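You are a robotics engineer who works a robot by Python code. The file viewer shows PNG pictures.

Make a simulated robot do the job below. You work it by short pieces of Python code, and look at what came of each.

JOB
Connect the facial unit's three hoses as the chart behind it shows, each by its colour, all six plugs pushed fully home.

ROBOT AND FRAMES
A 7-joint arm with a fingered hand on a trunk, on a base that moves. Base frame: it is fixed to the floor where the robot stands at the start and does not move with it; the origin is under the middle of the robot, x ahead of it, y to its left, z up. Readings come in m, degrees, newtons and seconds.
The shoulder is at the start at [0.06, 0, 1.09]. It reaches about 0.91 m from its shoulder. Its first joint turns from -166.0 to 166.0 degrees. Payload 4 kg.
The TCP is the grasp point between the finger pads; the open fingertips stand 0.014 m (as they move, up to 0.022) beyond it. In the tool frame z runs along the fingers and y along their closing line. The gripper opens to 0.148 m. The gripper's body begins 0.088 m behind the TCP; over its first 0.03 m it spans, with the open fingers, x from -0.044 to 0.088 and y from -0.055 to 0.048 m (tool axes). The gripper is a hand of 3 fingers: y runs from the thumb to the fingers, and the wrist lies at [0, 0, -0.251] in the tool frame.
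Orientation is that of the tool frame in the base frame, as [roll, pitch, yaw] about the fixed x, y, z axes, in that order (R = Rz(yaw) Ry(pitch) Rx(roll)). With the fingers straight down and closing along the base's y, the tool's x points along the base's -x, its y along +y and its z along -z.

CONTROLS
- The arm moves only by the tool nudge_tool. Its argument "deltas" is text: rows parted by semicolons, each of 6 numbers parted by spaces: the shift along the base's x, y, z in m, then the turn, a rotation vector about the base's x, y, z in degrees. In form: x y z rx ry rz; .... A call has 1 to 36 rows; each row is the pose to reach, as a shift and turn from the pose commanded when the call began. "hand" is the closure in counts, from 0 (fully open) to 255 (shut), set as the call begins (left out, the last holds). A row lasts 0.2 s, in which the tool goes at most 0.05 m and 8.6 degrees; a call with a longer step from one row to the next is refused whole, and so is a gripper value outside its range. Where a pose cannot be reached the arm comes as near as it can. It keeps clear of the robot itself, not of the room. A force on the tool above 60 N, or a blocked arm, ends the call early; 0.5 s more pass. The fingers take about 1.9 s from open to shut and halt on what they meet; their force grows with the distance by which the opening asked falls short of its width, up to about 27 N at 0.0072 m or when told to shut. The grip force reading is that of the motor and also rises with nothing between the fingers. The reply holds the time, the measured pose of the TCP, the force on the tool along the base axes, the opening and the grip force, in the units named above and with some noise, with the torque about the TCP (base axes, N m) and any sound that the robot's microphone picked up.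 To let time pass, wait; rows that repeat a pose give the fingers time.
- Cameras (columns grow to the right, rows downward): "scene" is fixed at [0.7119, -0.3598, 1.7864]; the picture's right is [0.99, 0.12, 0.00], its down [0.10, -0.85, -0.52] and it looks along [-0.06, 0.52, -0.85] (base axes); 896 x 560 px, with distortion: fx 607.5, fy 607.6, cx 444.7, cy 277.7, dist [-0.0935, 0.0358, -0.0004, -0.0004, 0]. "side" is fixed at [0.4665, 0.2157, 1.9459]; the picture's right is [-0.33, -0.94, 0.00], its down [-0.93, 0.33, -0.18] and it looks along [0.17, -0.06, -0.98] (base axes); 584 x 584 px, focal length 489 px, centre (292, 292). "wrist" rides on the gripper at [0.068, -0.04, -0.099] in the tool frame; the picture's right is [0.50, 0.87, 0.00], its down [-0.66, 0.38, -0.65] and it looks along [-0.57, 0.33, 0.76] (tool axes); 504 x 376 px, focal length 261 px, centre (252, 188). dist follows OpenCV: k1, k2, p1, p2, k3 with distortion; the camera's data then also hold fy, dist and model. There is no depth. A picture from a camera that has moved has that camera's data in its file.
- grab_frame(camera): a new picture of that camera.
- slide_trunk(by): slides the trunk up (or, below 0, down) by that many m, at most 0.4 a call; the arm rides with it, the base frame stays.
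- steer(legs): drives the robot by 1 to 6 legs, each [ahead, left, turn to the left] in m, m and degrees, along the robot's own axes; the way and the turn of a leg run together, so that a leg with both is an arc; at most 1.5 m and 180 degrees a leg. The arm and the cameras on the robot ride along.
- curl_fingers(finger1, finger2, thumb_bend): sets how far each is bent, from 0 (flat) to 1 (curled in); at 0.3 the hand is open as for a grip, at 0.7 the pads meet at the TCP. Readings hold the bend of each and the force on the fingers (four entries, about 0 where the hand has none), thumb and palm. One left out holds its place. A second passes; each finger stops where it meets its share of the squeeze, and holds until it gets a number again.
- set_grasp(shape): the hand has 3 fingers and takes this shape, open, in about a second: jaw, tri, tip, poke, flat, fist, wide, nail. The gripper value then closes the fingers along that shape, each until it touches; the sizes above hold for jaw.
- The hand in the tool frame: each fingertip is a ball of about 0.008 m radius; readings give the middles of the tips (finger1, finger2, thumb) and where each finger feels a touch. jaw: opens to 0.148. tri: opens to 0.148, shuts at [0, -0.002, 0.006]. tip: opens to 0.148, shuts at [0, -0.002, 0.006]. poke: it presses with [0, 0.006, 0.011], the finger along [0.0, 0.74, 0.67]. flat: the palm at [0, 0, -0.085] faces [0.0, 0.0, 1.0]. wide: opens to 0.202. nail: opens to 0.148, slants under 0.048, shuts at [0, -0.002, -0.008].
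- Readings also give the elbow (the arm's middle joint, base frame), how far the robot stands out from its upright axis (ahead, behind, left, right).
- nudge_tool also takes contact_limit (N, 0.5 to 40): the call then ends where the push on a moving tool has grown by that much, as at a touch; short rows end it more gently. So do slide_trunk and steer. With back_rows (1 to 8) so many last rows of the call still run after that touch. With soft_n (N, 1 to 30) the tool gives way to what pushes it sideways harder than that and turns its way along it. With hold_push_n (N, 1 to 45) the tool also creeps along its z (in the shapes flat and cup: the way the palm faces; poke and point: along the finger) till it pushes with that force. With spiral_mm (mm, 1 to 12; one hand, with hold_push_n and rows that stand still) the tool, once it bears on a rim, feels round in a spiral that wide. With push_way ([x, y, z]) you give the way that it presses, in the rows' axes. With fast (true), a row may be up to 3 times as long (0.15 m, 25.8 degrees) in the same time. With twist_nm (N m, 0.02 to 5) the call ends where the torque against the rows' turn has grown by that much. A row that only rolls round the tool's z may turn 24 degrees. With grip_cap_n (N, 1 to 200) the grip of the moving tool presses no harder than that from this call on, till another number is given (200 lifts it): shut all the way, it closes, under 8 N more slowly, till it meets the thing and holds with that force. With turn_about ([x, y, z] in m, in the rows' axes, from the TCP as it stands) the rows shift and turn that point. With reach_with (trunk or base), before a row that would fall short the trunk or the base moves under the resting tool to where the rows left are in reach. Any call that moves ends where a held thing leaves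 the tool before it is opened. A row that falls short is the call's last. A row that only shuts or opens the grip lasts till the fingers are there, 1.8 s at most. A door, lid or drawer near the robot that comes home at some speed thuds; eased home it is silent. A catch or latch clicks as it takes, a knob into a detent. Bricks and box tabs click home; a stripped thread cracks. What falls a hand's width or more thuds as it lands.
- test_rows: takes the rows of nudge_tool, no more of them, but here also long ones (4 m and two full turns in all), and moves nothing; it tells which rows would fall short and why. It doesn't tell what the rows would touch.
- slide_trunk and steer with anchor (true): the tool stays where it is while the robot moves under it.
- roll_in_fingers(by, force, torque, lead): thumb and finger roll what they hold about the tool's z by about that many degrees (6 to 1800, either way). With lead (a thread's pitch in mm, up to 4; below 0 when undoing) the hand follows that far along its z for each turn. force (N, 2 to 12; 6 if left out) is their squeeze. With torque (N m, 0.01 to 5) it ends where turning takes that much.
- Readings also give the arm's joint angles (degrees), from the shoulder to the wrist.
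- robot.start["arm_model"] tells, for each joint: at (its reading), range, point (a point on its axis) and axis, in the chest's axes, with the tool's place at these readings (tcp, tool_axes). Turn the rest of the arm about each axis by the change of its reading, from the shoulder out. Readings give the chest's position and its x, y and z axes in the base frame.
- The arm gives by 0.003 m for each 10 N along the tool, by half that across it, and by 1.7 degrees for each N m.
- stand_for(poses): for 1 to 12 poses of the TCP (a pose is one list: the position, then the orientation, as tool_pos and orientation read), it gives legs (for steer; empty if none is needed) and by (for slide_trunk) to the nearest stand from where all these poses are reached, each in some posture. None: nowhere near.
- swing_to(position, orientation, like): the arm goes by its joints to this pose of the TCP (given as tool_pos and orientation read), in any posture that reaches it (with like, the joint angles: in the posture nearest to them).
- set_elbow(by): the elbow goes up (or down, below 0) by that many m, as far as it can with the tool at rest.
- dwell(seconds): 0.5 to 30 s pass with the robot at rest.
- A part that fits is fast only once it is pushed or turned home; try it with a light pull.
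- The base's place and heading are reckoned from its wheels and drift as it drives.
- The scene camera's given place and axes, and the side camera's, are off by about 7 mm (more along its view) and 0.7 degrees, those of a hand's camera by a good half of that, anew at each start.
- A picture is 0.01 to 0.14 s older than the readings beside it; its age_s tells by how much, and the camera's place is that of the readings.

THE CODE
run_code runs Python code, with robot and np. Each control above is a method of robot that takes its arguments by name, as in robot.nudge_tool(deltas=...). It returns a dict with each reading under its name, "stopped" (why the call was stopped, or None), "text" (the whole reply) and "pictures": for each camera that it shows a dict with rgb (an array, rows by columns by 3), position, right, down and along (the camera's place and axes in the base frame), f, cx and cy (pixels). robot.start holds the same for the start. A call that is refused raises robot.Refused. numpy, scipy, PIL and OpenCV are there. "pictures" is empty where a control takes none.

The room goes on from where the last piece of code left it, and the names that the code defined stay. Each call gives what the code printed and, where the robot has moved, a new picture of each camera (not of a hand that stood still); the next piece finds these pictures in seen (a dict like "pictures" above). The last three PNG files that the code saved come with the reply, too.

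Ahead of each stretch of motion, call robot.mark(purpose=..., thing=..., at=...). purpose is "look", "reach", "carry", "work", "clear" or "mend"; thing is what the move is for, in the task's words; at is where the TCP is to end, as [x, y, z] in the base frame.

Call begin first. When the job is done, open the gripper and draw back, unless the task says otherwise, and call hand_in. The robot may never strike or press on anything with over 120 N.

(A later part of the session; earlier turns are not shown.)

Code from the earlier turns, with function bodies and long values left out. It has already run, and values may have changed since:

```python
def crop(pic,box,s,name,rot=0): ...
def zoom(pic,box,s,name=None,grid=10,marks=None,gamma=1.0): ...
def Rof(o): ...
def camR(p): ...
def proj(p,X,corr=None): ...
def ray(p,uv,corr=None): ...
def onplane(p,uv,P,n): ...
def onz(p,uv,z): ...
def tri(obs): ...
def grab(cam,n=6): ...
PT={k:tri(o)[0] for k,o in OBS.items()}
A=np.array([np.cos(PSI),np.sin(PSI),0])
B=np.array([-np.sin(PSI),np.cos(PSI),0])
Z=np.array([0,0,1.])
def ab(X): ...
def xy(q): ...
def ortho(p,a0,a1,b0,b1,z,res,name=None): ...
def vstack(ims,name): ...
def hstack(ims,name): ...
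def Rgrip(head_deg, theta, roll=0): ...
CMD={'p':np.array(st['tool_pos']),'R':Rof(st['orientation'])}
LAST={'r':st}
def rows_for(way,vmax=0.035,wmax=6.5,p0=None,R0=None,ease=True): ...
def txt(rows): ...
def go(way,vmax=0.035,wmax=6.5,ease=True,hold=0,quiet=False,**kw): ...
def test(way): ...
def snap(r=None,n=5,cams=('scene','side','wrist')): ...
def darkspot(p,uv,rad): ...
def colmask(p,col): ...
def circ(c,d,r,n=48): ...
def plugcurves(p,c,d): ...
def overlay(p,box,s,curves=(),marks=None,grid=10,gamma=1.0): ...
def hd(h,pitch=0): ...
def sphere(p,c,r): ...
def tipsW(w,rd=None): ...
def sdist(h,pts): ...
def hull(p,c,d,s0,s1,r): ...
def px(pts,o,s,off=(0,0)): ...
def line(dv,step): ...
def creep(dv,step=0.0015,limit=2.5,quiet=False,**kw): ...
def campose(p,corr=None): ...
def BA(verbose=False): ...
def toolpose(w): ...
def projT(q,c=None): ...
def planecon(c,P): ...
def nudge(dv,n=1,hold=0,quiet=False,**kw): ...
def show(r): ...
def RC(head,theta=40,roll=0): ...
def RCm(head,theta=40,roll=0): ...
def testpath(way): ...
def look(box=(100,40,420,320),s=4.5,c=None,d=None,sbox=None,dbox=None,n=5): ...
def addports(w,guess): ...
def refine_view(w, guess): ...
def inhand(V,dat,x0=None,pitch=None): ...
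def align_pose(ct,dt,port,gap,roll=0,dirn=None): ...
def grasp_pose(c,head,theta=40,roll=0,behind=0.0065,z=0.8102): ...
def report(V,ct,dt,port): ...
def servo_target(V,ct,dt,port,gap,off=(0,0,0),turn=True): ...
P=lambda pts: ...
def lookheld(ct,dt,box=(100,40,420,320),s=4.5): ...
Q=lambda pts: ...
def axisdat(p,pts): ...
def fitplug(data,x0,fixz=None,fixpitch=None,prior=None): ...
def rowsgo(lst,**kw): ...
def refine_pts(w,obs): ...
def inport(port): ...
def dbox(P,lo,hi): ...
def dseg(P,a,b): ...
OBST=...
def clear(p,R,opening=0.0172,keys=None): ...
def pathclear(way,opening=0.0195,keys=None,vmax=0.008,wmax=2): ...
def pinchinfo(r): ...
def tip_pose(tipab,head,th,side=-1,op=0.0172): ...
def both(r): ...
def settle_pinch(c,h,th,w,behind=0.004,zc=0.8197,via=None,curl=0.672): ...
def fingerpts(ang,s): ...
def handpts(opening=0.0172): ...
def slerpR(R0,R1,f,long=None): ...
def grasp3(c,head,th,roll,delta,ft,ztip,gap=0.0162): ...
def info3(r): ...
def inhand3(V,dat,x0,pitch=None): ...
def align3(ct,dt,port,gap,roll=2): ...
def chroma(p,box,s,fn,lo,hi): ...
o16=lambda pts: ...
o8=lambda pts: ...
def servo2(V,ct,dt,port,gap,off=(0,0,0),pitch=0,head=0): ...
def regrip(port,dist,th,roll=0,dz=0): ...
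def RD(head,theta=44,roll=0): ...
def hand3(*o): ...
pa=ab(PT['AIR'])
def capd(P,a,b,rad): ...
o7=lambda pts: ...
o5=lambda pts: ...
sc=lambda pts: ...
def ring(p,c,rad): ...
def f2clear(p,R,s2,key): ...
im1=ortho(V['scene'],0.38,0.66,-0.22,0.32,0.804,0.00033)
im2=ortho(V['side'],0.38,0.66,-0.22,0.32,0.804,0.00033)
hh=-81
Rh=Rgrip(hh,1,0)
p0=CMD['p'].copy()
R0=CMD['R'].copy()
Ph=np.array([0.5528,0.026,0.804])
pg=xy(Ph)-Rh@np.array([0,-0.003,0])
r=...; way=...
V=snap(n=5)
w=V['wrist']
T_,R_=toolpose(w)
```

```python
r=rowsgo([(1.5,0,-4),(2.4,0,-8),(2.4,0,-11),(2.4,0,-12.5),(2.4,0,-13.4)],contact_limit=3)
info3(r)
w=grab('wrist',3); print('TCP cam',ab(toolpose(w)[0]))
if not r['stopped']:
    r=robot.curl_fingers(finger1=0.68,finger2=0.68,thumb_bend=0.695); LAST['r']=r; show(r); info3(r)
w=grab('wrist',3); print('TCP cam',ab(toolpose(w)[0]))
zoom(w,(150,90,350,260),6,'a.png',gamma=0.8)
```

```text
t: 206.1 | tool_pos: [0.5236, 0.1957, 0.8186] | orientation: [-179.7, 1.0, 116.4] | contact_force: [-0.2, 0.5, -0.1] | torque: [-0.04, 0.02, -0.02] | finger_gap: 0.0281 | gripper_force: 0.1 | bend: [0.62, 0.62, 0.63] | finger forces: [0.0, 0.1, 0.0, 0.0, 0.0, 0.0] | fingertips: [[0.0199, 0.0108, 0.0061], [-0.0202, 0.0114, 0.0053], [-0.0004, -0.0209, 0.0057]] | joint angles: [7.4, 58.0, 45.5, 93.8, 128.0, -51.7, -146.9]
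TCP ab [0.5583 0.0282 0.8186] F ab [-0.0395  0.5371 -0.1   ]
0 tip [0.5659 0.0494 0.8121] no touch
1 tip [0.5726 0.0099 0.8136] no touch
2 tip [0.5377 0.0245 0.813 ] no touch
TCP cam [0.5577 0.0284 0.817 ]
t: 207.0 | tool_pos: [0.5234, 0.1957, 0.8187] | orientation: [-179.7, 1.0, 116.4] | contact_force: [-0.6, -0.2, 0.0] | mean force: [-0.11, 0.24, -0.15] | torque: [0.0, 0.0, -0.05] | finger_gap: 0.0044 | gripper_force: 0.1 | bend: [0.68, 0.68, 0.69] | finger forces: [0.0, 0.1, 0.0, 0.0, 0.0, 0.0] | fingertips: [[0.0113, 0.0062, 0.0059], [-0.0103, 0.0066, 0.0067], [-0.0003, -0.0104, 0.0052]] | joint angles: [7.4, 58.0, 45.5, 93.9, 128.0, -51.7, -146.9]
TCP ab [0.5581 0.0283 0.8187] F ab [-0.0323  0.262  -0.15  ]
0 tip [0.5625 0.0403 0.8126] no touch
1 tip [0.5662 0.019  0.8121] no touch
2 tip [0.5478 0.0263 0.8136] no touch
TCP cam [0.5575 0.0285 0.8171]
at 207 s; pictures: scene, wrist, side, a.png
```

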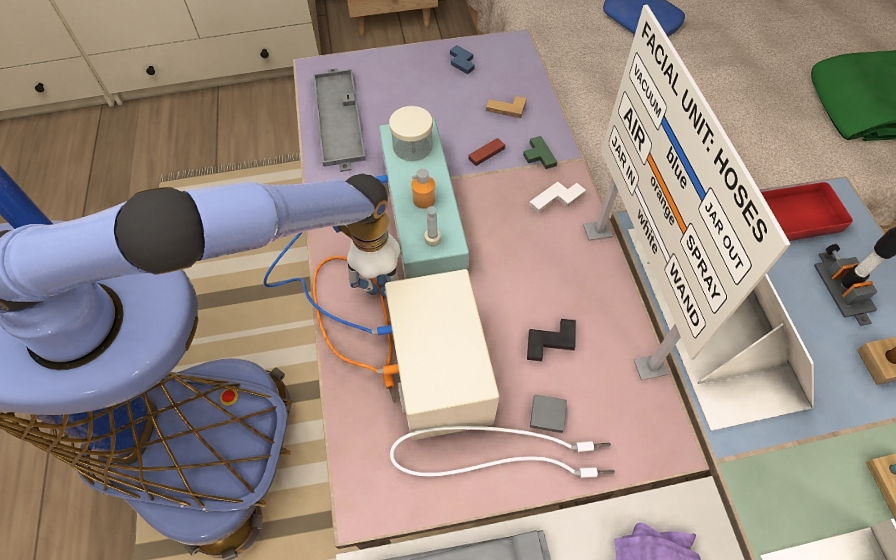

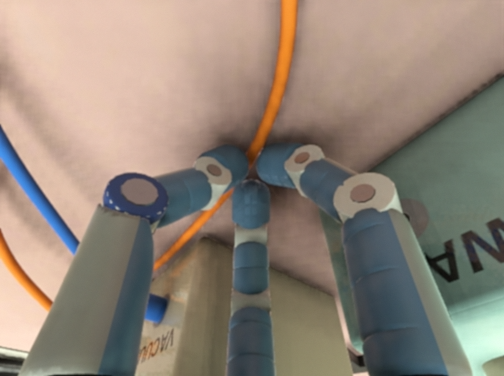

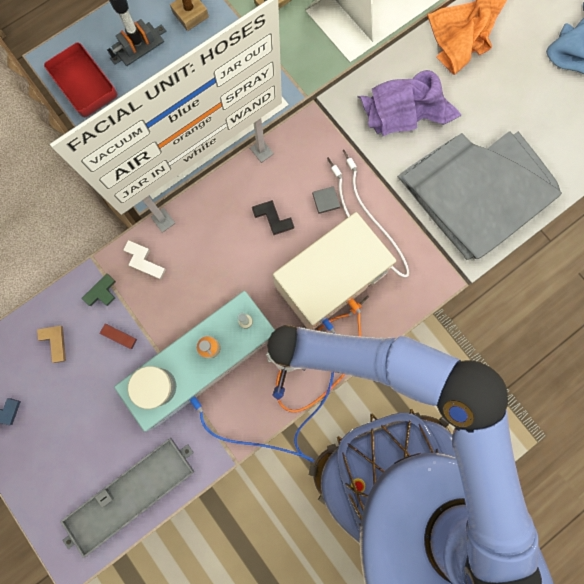

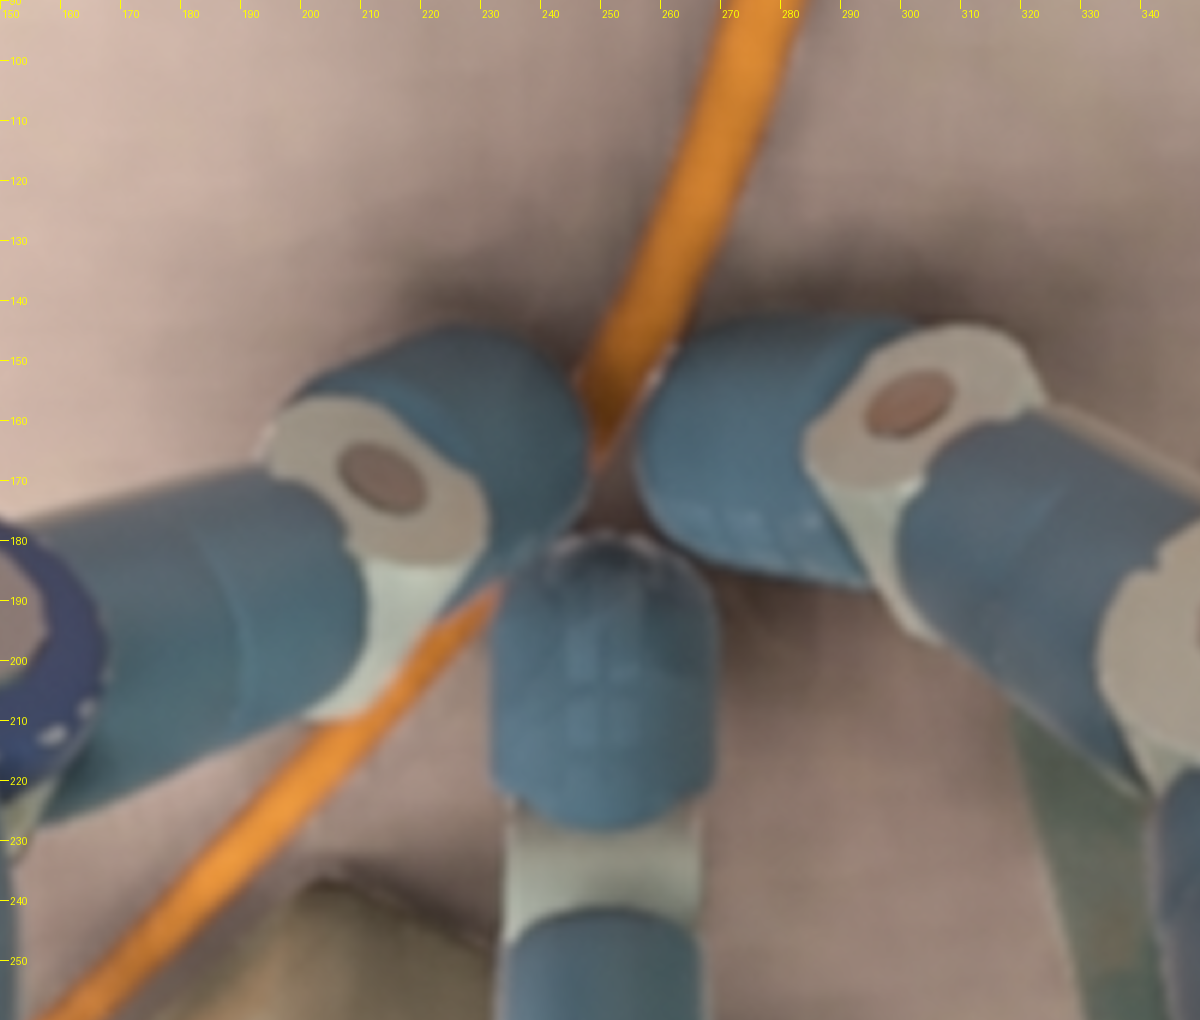

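```python
r=rowsgo([(-0.8,0,-0.8),(-1.2,0,-1.6),(-1.2,0,-2.4),(-1.2,0,-3.0),(-1.2,0,-3.0),(-1.2,0,-3.0)])
info3(r)
w=grab('wrist',3); print('TCP cam',ab(toolpose(w)[0]))
zoom(w,(150,90,350,260),6,'a.png',gamma=0.8)
```

```text
t: 208.5 | tool_pos: [0.5225, 0.1953, 0.8151] | orientation: [-179.9, 1.0, 116.2] | contact_force: [-0.1, 0.3, 4.3] | mean force: [-0.52, 0.37, 5.09] | torque: [-0.02, 0.02, -0.04] | finger_gap: 0.0034 | gripper_force: 0.0 | bend: [0.68, 0.68, 0.69] | finger forces: [0.1, 0.0, 0.0, 0.0, 0.0, 0.1] | fingertips: [[0.0113, 0.0062, 0.0059], [-0.0103, 0.0066, 0.0067], [-0.0003, -0.0104, 0.0052]] | joint angles: [7.4, 58.2, 45.3, 94.0, 127.7, -51.4, -146.7]
TCP ab [0.5571 0.0282 0.8151] F ab [-0.3838  0.5099  5.09  ]
0 tip [0.5615 0.0402 0.809 ] no touch
1 tip [0.5652 0.0189 0.8086] no touch
2 tip [0.5469 0.0262 0.8099] no touch
TCP cam [0.5571 0.0272 0.8154]
at 209 s; pictures: scene, wrist, side, a.png
```

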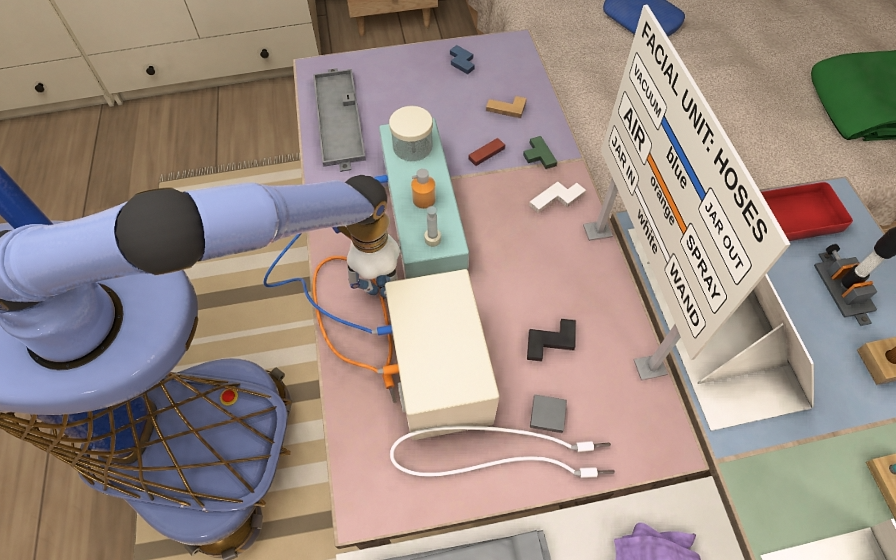

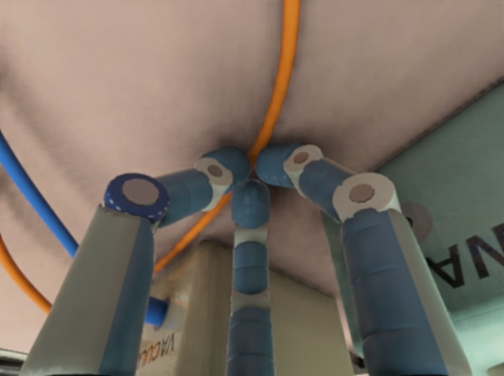

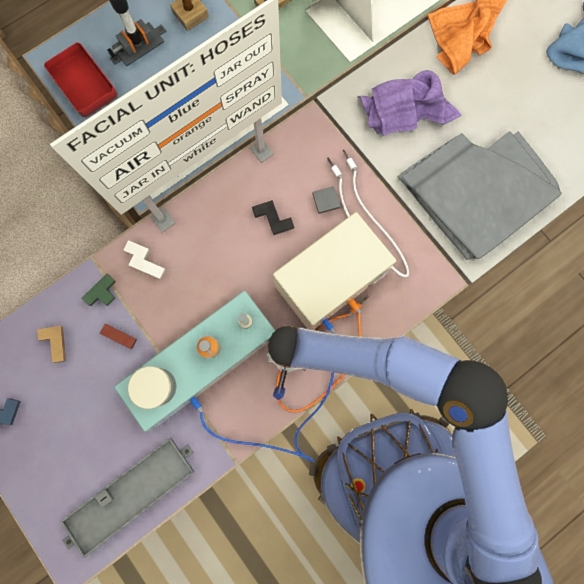

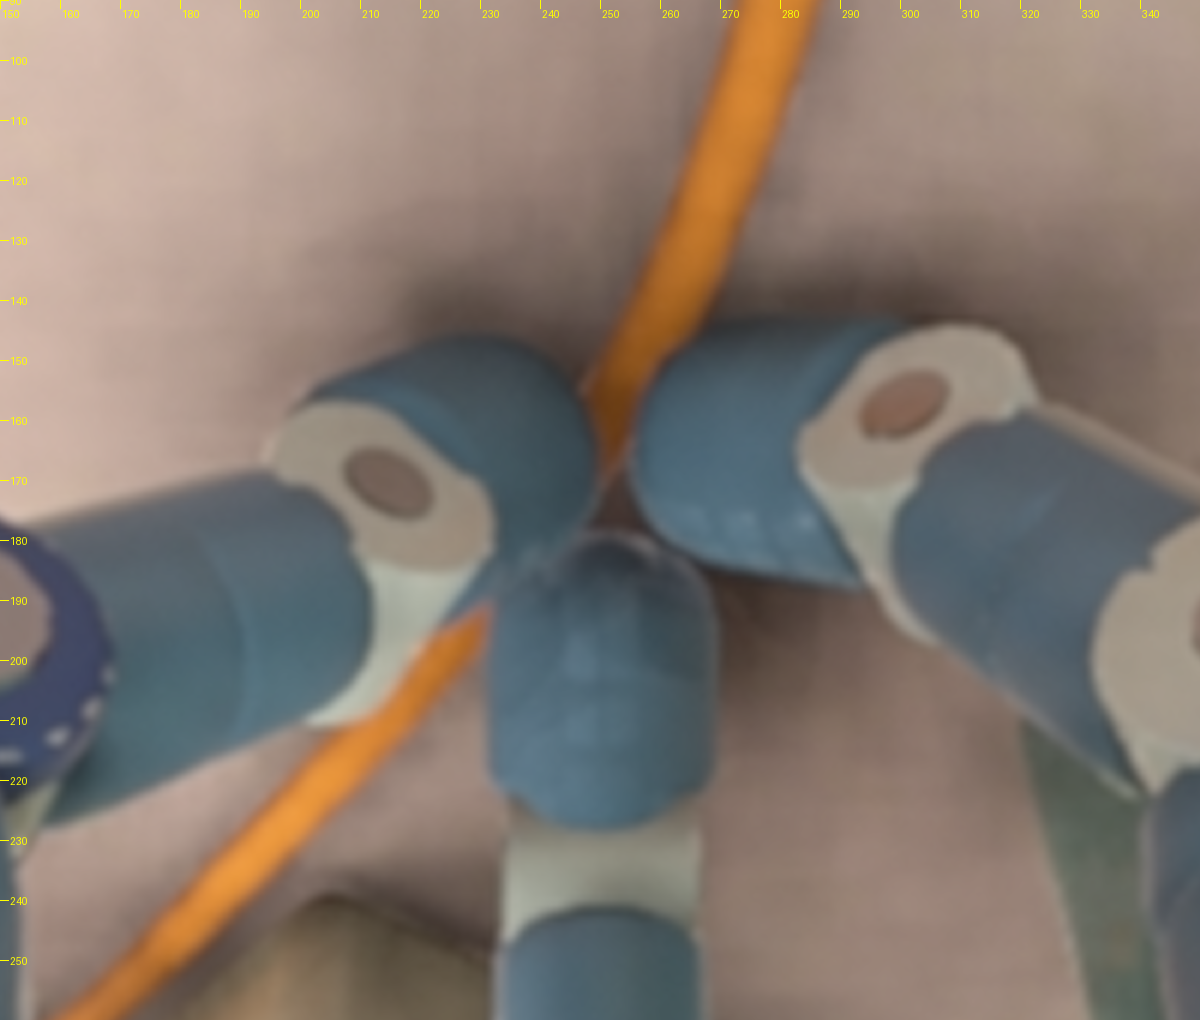

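```python
r=robot.curl_fingers(finger1=0.70,finger2=0.70,thumb_bend=0.70); LAST['r']=r; show(r); info3(r)
w=grab('wrist',3); print('TCP cam',ab(toolpose(w)[0]))
zoom(w,(150,90,350,260),6,'a.png',gamma=0.8)
```

```text
t: 209.8 | tool_pos: [0.5231, 0.1944, 0.8158] | orientation: [-179.8, 1.1, 116.3] | contact_force: [1.0, -1.2, 4.1] | mean force: [0.94, -0.5, 5.52] | torque: [-0.05, 0.06, 0.01] | finger_gap: 0.0008 | gripper_force: 0.1 | bend: [0.69, 0.72, 0.69] | finger forces: [0.0, 0.1, 0.1, 0.0, 0.0, 0.0] | fingertips: [[0.0086, 0.0061, 0.0062], [-0.0031, 0.0043, 0.0037], [0.0001, -0.0099, 0.0066]] | joint angles: [7.5, 58.1, 45.3, 93.9, 127.7, -51.5, -146.8]
TCP ab [0.5574 0.0271 0.8158] F ab [ 0.7448 -0.7608  5.52  ]
0 tip [0.5621 0.0364 0.8094] no touch
1 tip [0.5621 0.0246 0.8121] no touch
2 tip [0.5476 0.0256 0.8092] no touch
TCP cam [0.5575 0.0254 0.8162]
at 210 s; pictures: scene, wrist, side, a.png
```

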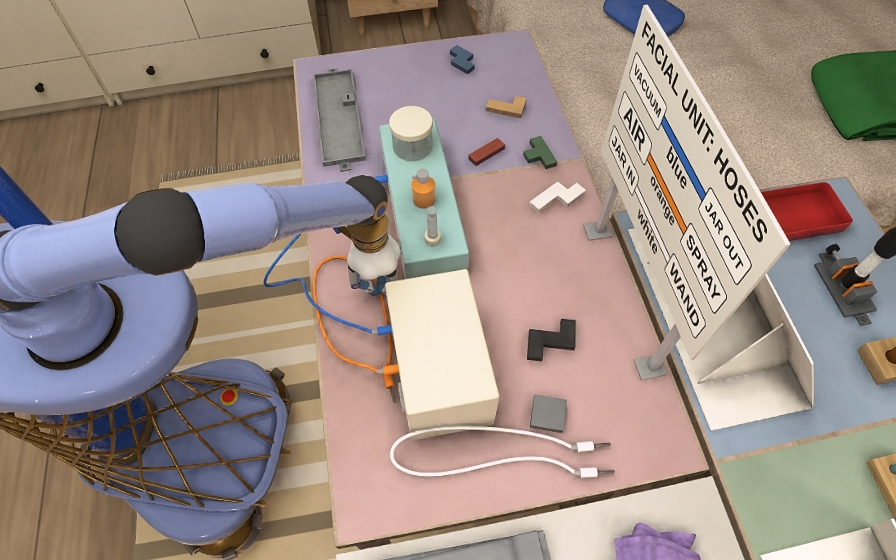

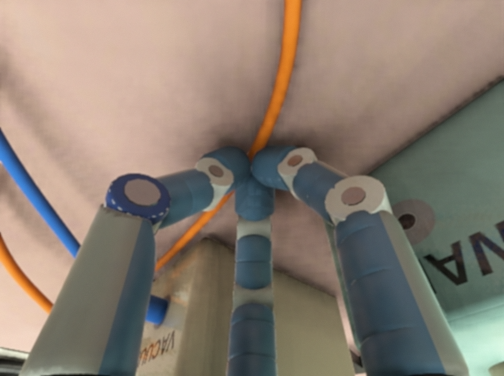

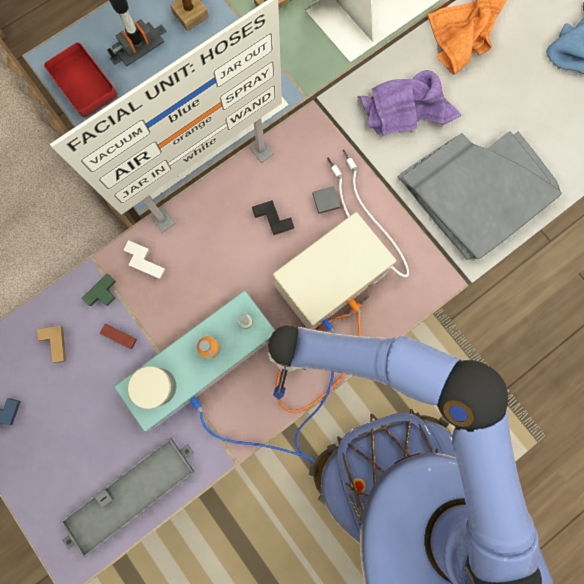

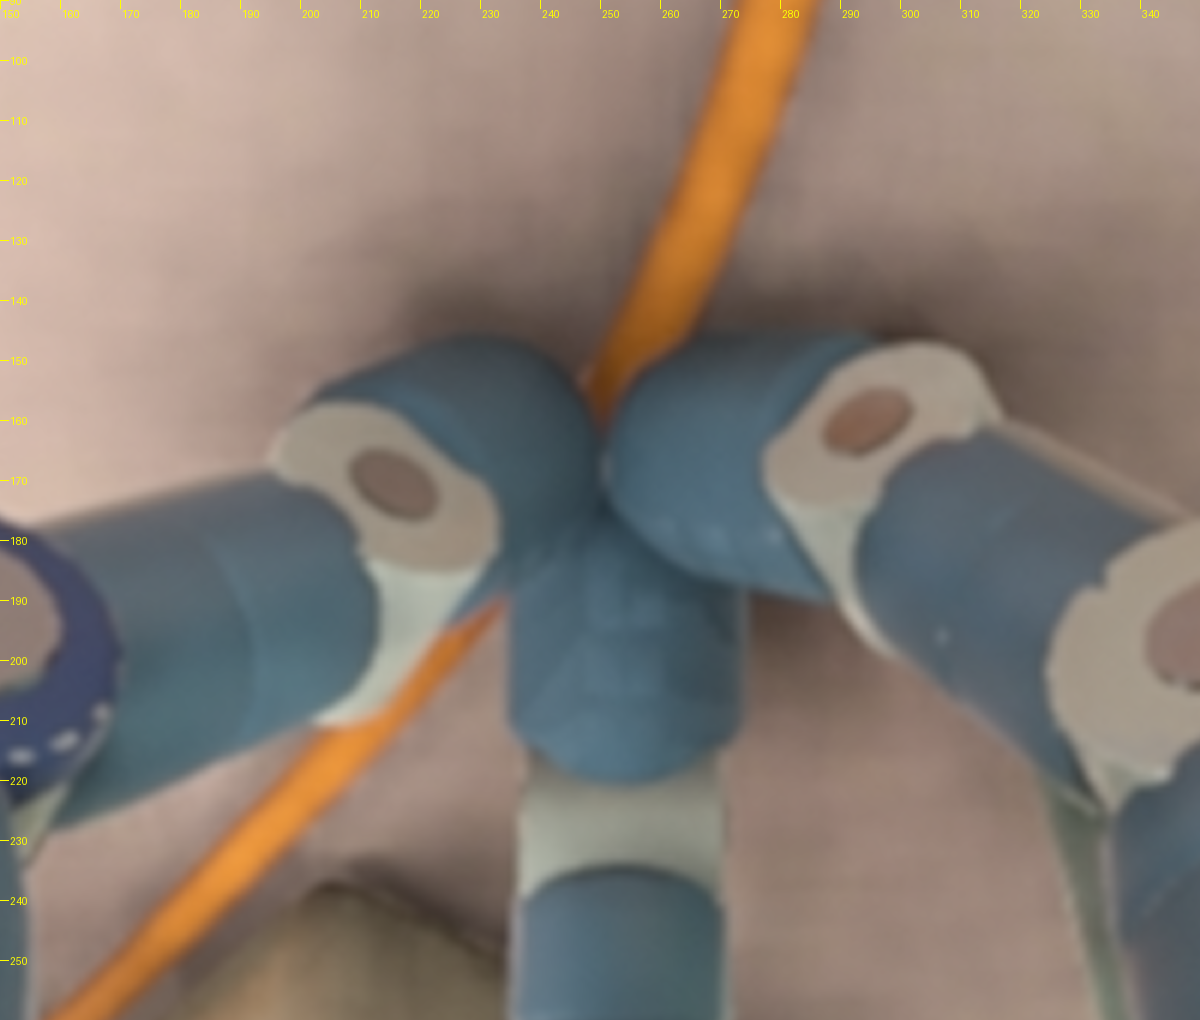

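```python
s0=grab('scene',5)
robot.mark(purpose='carry',thing='loose strand of the orange hose, to draw its plug out',at=list(map(float,CMD['p']+xy([-0.012,0.19,0]))))
r=rowsgo([(-0.3,2,0.5),(-1,6,0.6),(-1.8,12,0.6),(-2.5,18,0.6),(-3,22,0.6),(-3,22,0.6)]); info3(r)
s=grab('scene',5); w=grab('wrist',3)
vstack([ortho(s0,0.42,0.62,-0.22,0.2,0.804,0.0003),ortho(s,0.42,0.62,-0.22,0.2,0.804,0.0003)],'a.png')
```

```text
t: 211.2 | tool_pos: [0.5133, 0.2137, 0.8163] | orientation: [-179.8, 1.1, 116.3] | contact_force: [1.7, -2.7, 3.7] | torque: [-0.03, -0.01, 0.01] | finger_gap: 0.0003 | gripper_force: 0.1 | bend: [0.7, 0.71, 0.7] | finger forces: [0.1, 0.1, 0.0, 0.0, 0.0, 0.0] | fingertips: [[0.0068, 0.0055, 0.0061], [-0.0051, 0.0033, 0.0057], [0.0001, -0.0099, 0.0066]] | joint angles: [4.5, 57.8, 44.7, 94.1, 128.4, -51.2, -144.6]
TCP ab [0.5539 0.0485 0.8163] F ab [ 0.804  -3.0876  3.7   ]
0 tip [0.5583 0.0559 0.8101] no touch
1 tip [0.5579 0.0438 0.8107] no touch
2 tip [0.5441 0.047  0.8097] no touch
at 211 s; pictures: scene, wrist, side, a.png
```

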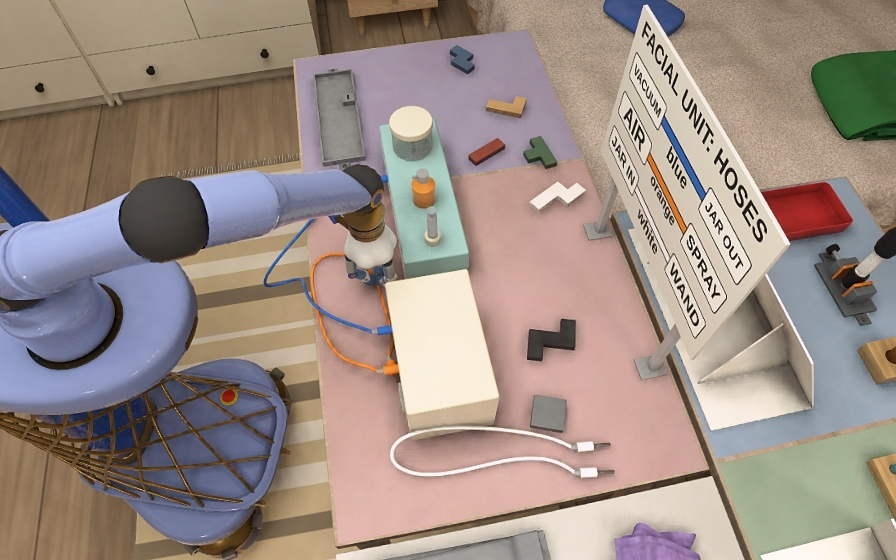

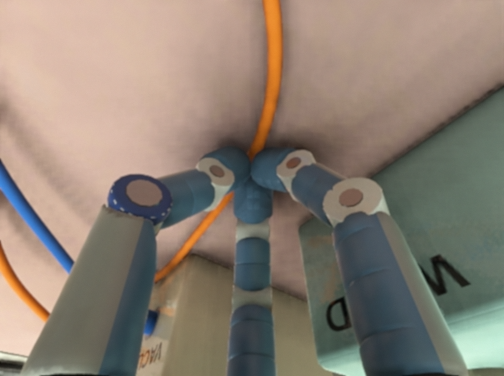

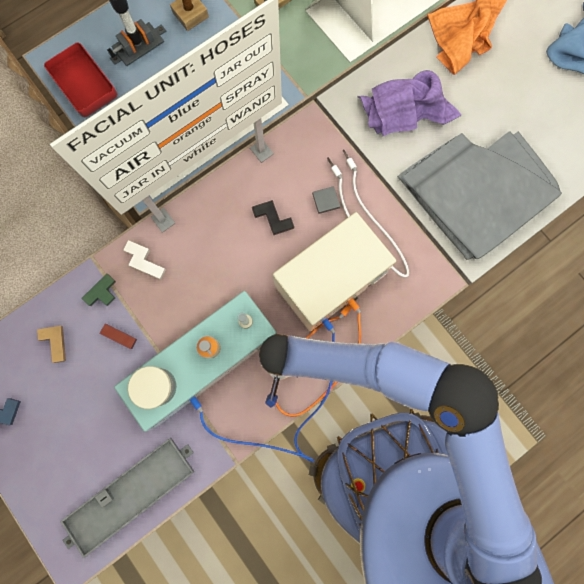

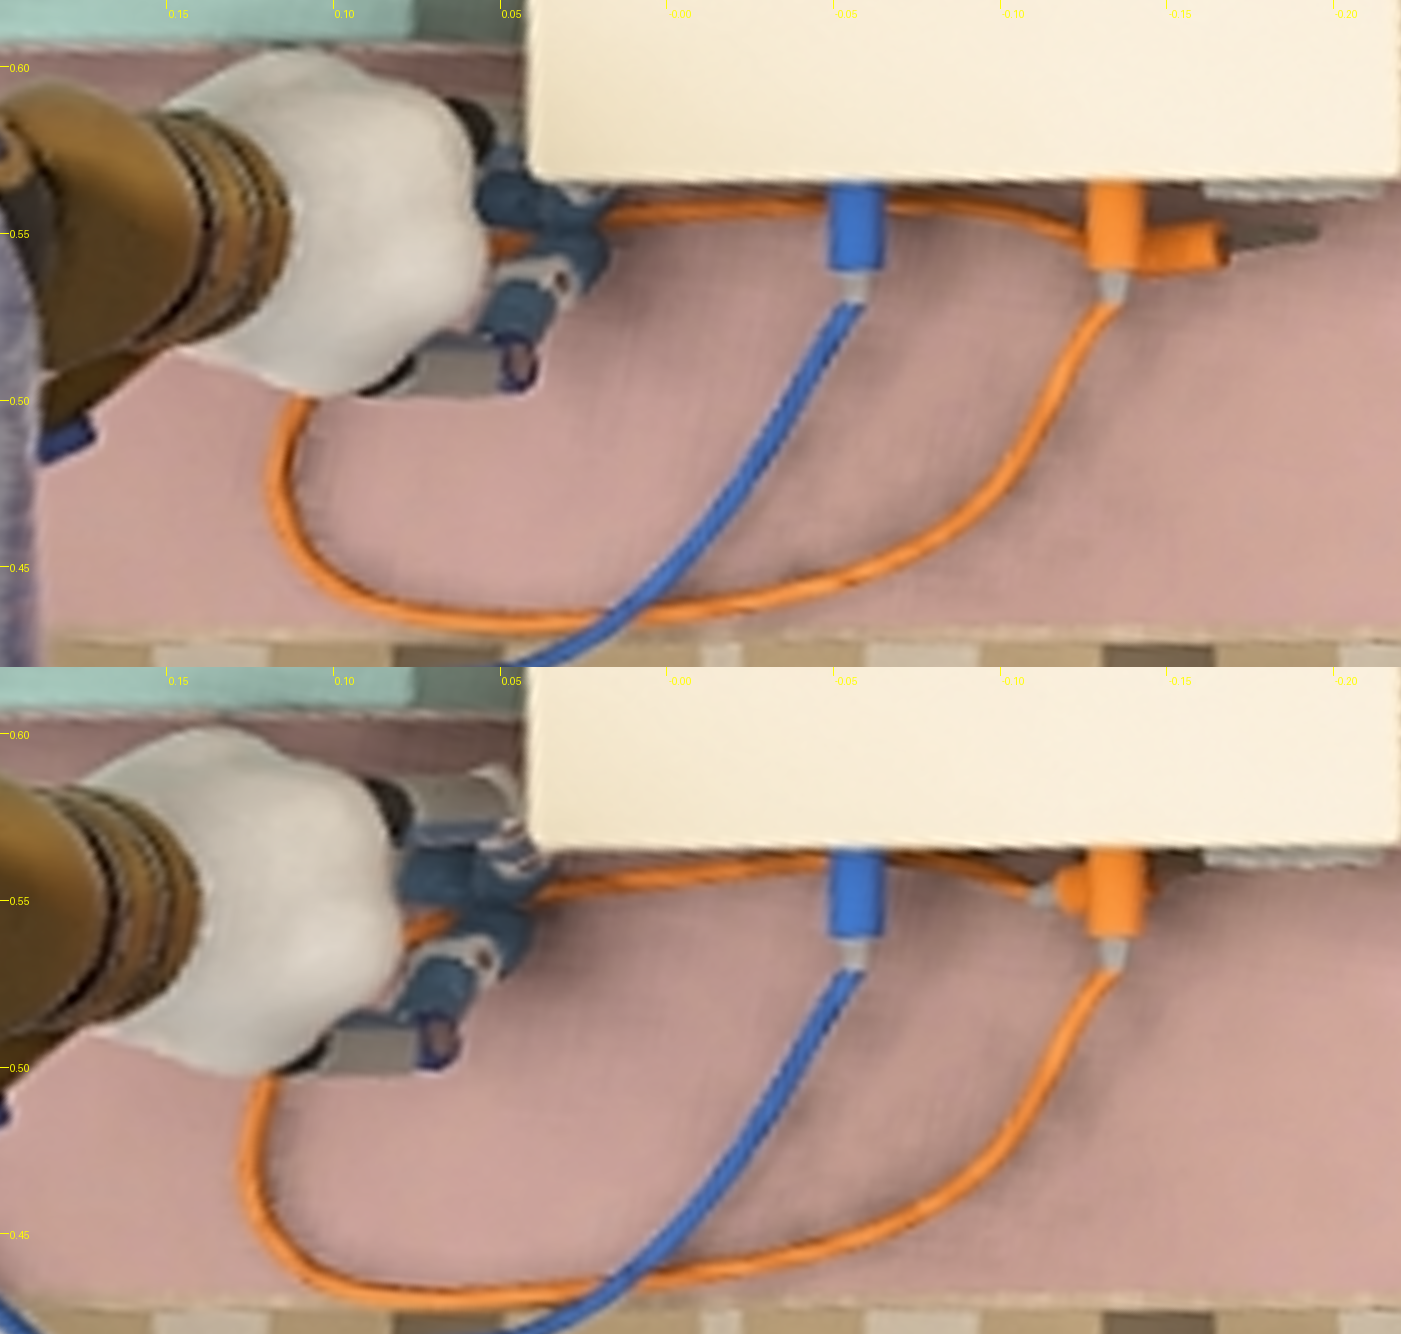

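```python
pj=ab(PT['JOUT']); OBST['jout']=lambda P: np.minimum(capd(P,pj-[0.022,0,0],pj-[0.002,0,0],0.0075),capd(P,pj-[0.022,0,0],[0.54,0.28,0.83],0.004))
R9=Rgrip(-90,1,0); pe=xy([0.549,0.198,ab(CMD['p'])[2]])
way=[(pe,R9)]
print(pathclear(way,(0.008,0.01),['teal','tops','jout','unit']))
robot.mark(purpose='carry',thing='loose strand of the orange hose, to draw its plug out',at=list(map(float,pe)))
r=go(way,vmax=0.012,wmax=2,hold_push_n=3); info3(r)
V=snap(n=5)
vstack([ortho(V['scene'],0.38,0.64,-0.2,0.32,0.804,0.00033),ortho(V['side'],0.38,0.64,-0.2,0.32,0.804,0.00033)],'a.png')
```

```text
{'unit': 47.0, 'teal': 9.1, 'tops': 28.0, 'jout': 20.3}
t: 214.6 | tool_pos: [0.4635, 0.3538, 0.8165] | orientation: [-179.8, 1.0, 107.4] | contact_force: [0.4, -1.6, 3.6] | torque: [-0.04, -0.03, 0.04] | finger_gap: 0.0002 | gripper_force: 0.0 | bend: [0.7, 0.7, 0.7] | finger forces: [0.1, 0.1, 0.1, 0.1, 0.0, 0.1] | fingertips: [[0.007, 0.0039, 0.0057], [-0.005, 0.0055, 0.0047], [0.0001, -0.0099, 0.0066]] | joint angles: [-14.1, 62.1, 45.0, 83.7, 130.0, -56.1, -124.3]
TCP ab [0.5488 0.1971 0.8165] F ab [-0.1025 -1.6461  3.6   ]
0 tip [0.5527 0.204  0.8107] no touch
1 tip [0.5542 0.192  0.8119] no touch
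2 tip [0.5389 0.1971 0.8099] no touch
at 215 s; pictures: scene, wrist, side, a.png
```

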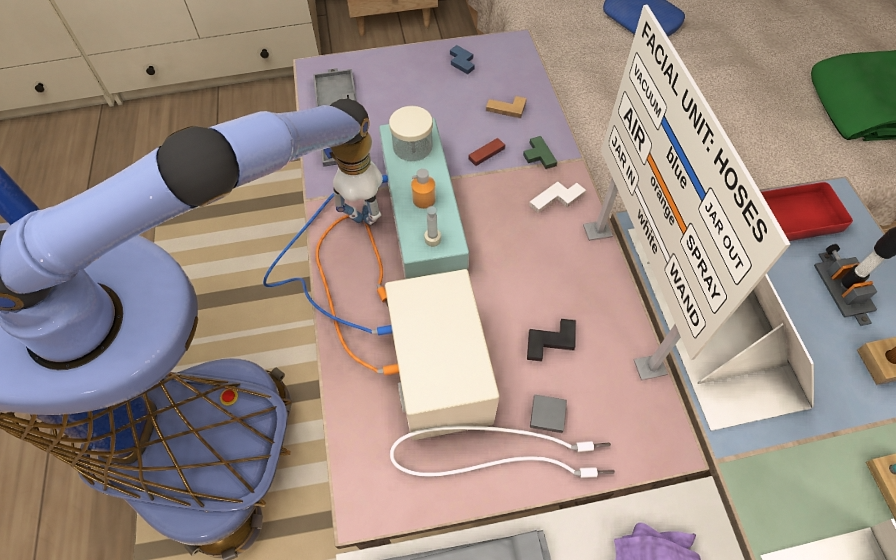

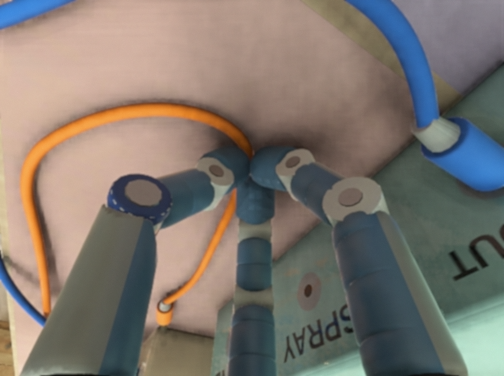

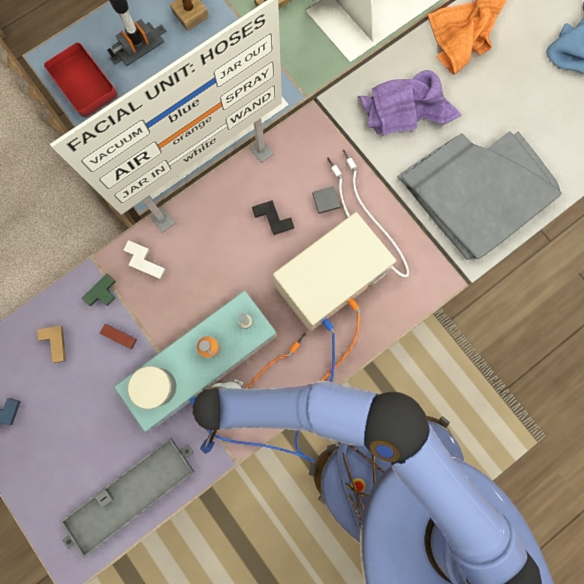

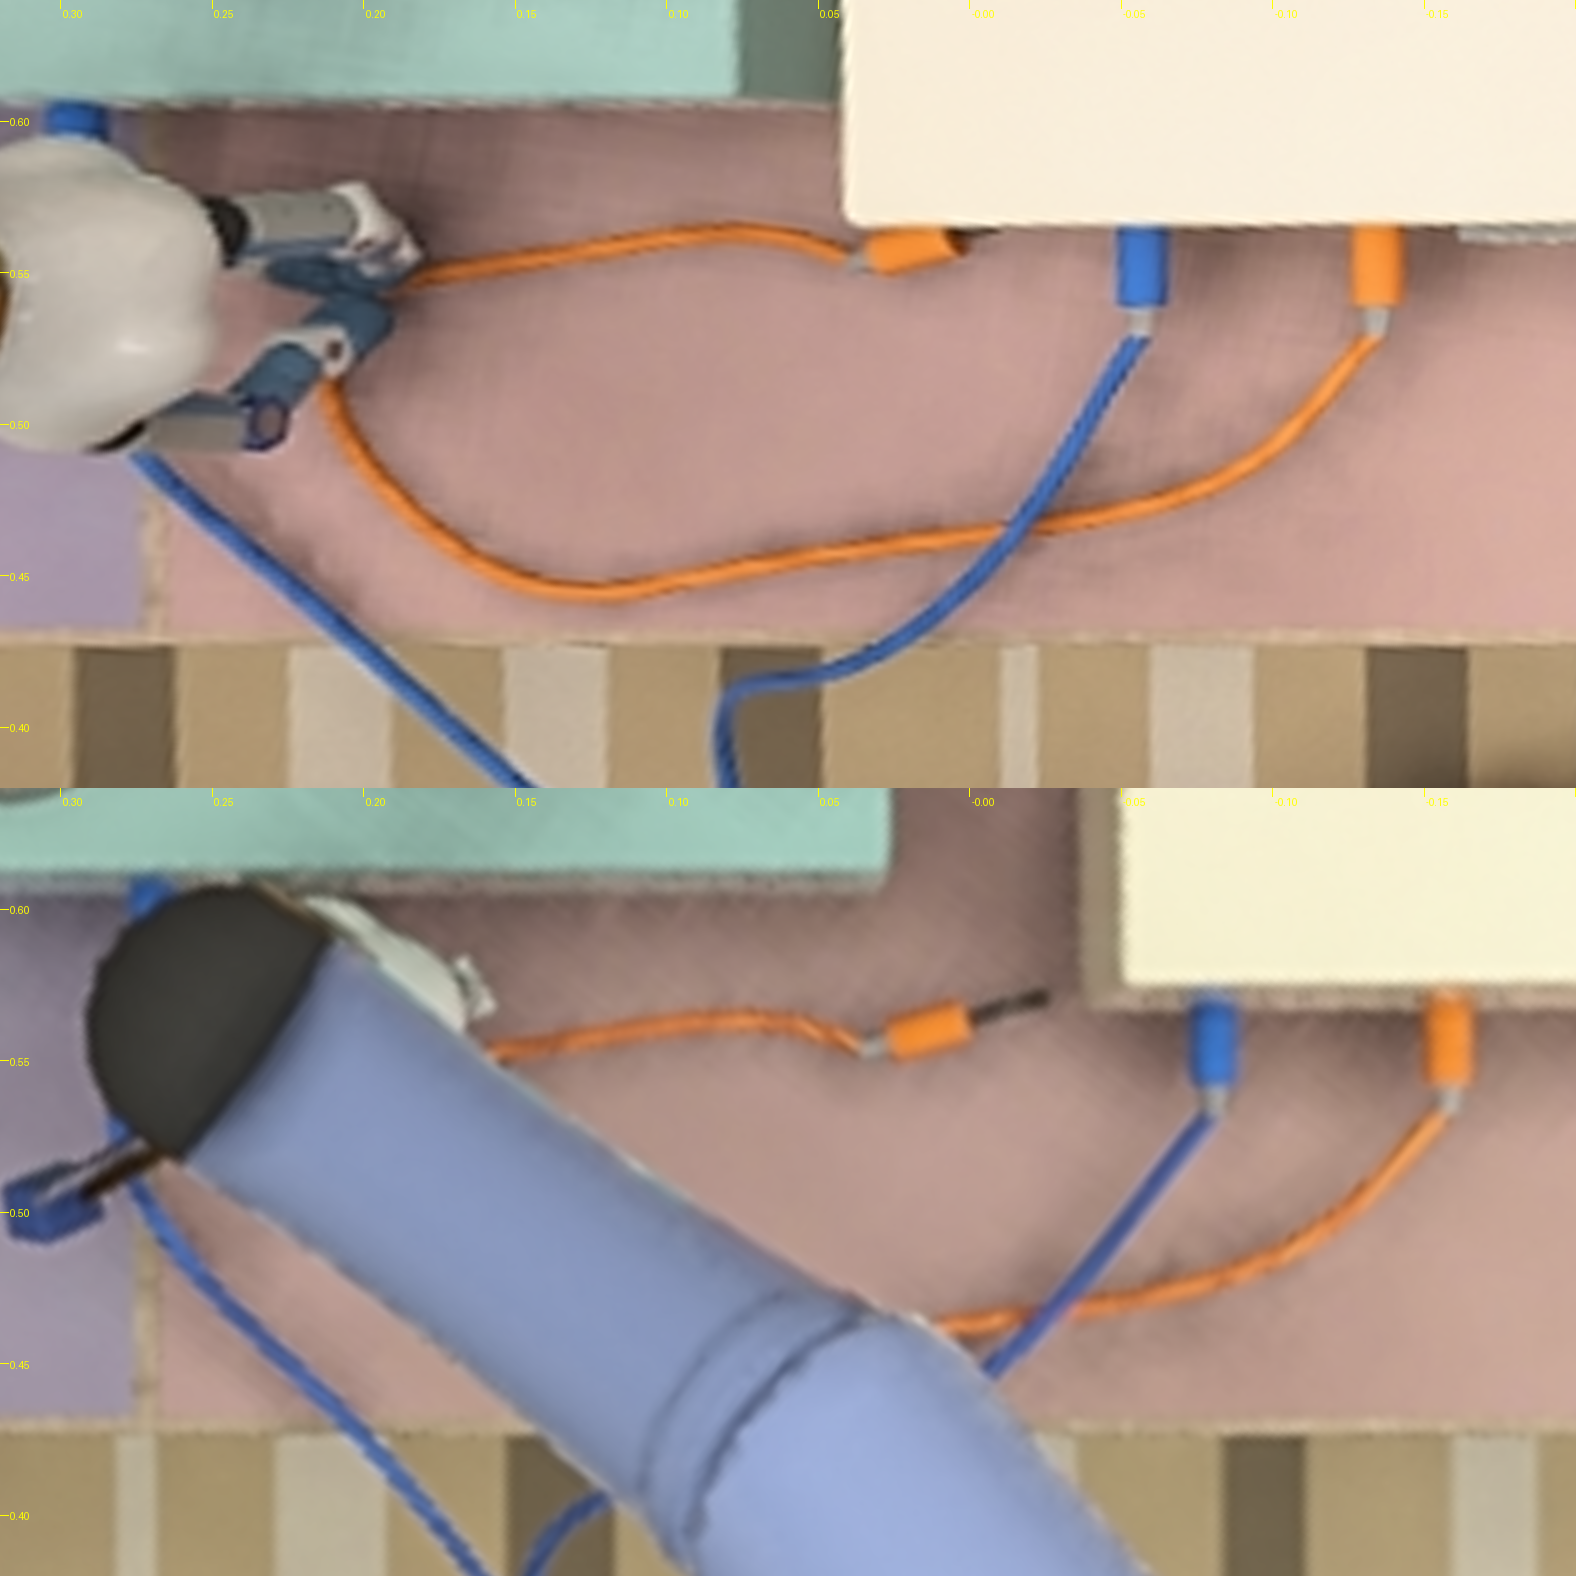

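```python
ft0=np.array([[0.0106,0.0062,0.0059],[-0.0103,0.0062,0.0059],[0,-0.031,0.0056]])
for cc,hh in [((0.559,0.013),-76),((0.559,0.003),-76),((0.569,0.008),-70),((0.559,0.03),-76),((0.552,0.04),-76)]:
    for th in (11,16):
        p,R=grasp3(xy([cc[0],cc[1],0.808]),hh,th,1.8,0.008,ft0,0.8095)
        print(cc,hh,th,ab(p),clear(p,R,(0.012,0.031),['unit','teal','tops']))
```

```text
(0.559, 0.013) -76 11 [0.5663 0.0242 0.8171] {'unit': 24.0, 'teal': 12.7, 'tops': 23.4}
(0.559, 0.013) -76 16 [0.5662 0.0247 0.8179] {'unit': 29.0, 'teal': 9.8, 'tops': 25.5}
(0.559, 0.003) -76 11 [0.5663 0.0142 0.8171] {'unit': 14.0, 'teal': 13.5, 'tops': 24.5}
(0.559, 0.003) -76 16 [0.5662 0.0147 0.8179] {'unit': 19.0, 'teal': 14.2, 'tops': 25.5}
(0.569, 0.008) -70 11 [0.5751 0.02   0.8171] {'unit': 22.1, 'teal': 9.1, 'tops': 17.6}
(0.569, 0.008) -70 16 [0.5749 0.0204 0.8179] {'unit': 26.9, 'teal': 5.0, 'tops': 19.5}
(0.559, 0.03) -76 11 [0.5663 0.0412 0.8171] {'unit': 41.0, 'teal': 2.1, 'tops': 23.2}
(0.559, 0.03) -76 16 [0.5662 0.0417 0.8179] {'unit': 46.0, 'teal': 0.1, 'tops': 25.4}
(0.552, 0.04) -76 11 [0.5593 0.0512 0.8171] {'unit': 51.0, 'teal': 3.2, 'tops': 30.2}
(0.552, 0.04) -76 16 [0.5592 0.0517 0.8179] {'unit': 56.0, 'teal': 4.5, 'tops': 31.8}
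at 215 s; pictures: none, as the robot has not moved
```

```python
robot.mark(purpose='clear',thing='orange hose',at=list(map(float,CMD['p']+xy([-0.004,-0.01,0.03]))))
r=go([(CMD['p']+xy([0,0,0.012]),CMD['R']),(CMD['p']+xy([-0.005,-0.015,0.03]),CMD['R'])],vmax=0.012,hand=176,hold=1)
V=snap(n=5)
vstack([ortho(V['scene'],0.42,0.64,-0.1,0.26,0.808,0.00025),ortho(V['side'],0.42,0.64,-0.1,0.26,0.808,0.00025)],'a.png')
```

```text
t: 216.1 | tool_pos: [0.4629, 0.3401, 0.8451] | orientation: [-179.8, 0.8, 107.4] | contact_force: [0.4, -0.1, 0.0] | torque: [0.02, -0.01, -0.01] | finger_gap: 0.0461 | gripper_force: 0.1 | bend: [0.58, 0.57, 0.57] | finger forces: [0.0, 0.0, 0.1, 0.0, 0.0, 0.0] | fingertips: [[0.0273, 0.0151, 0.0055], [-0.0273, 0.0162, 0.0055], [-0.0006, -0.031, 0.006]] | joint angles: [-10.9, 58.3, 47.1, 86.9, 131.2, -57.3, -125.1]
TCP ab [0.5441 0.1842 0.8451] F ab [ 0.351  -0.2163  0.    ]
at 216 s; pictures: scene, wrist, side, a.png
```

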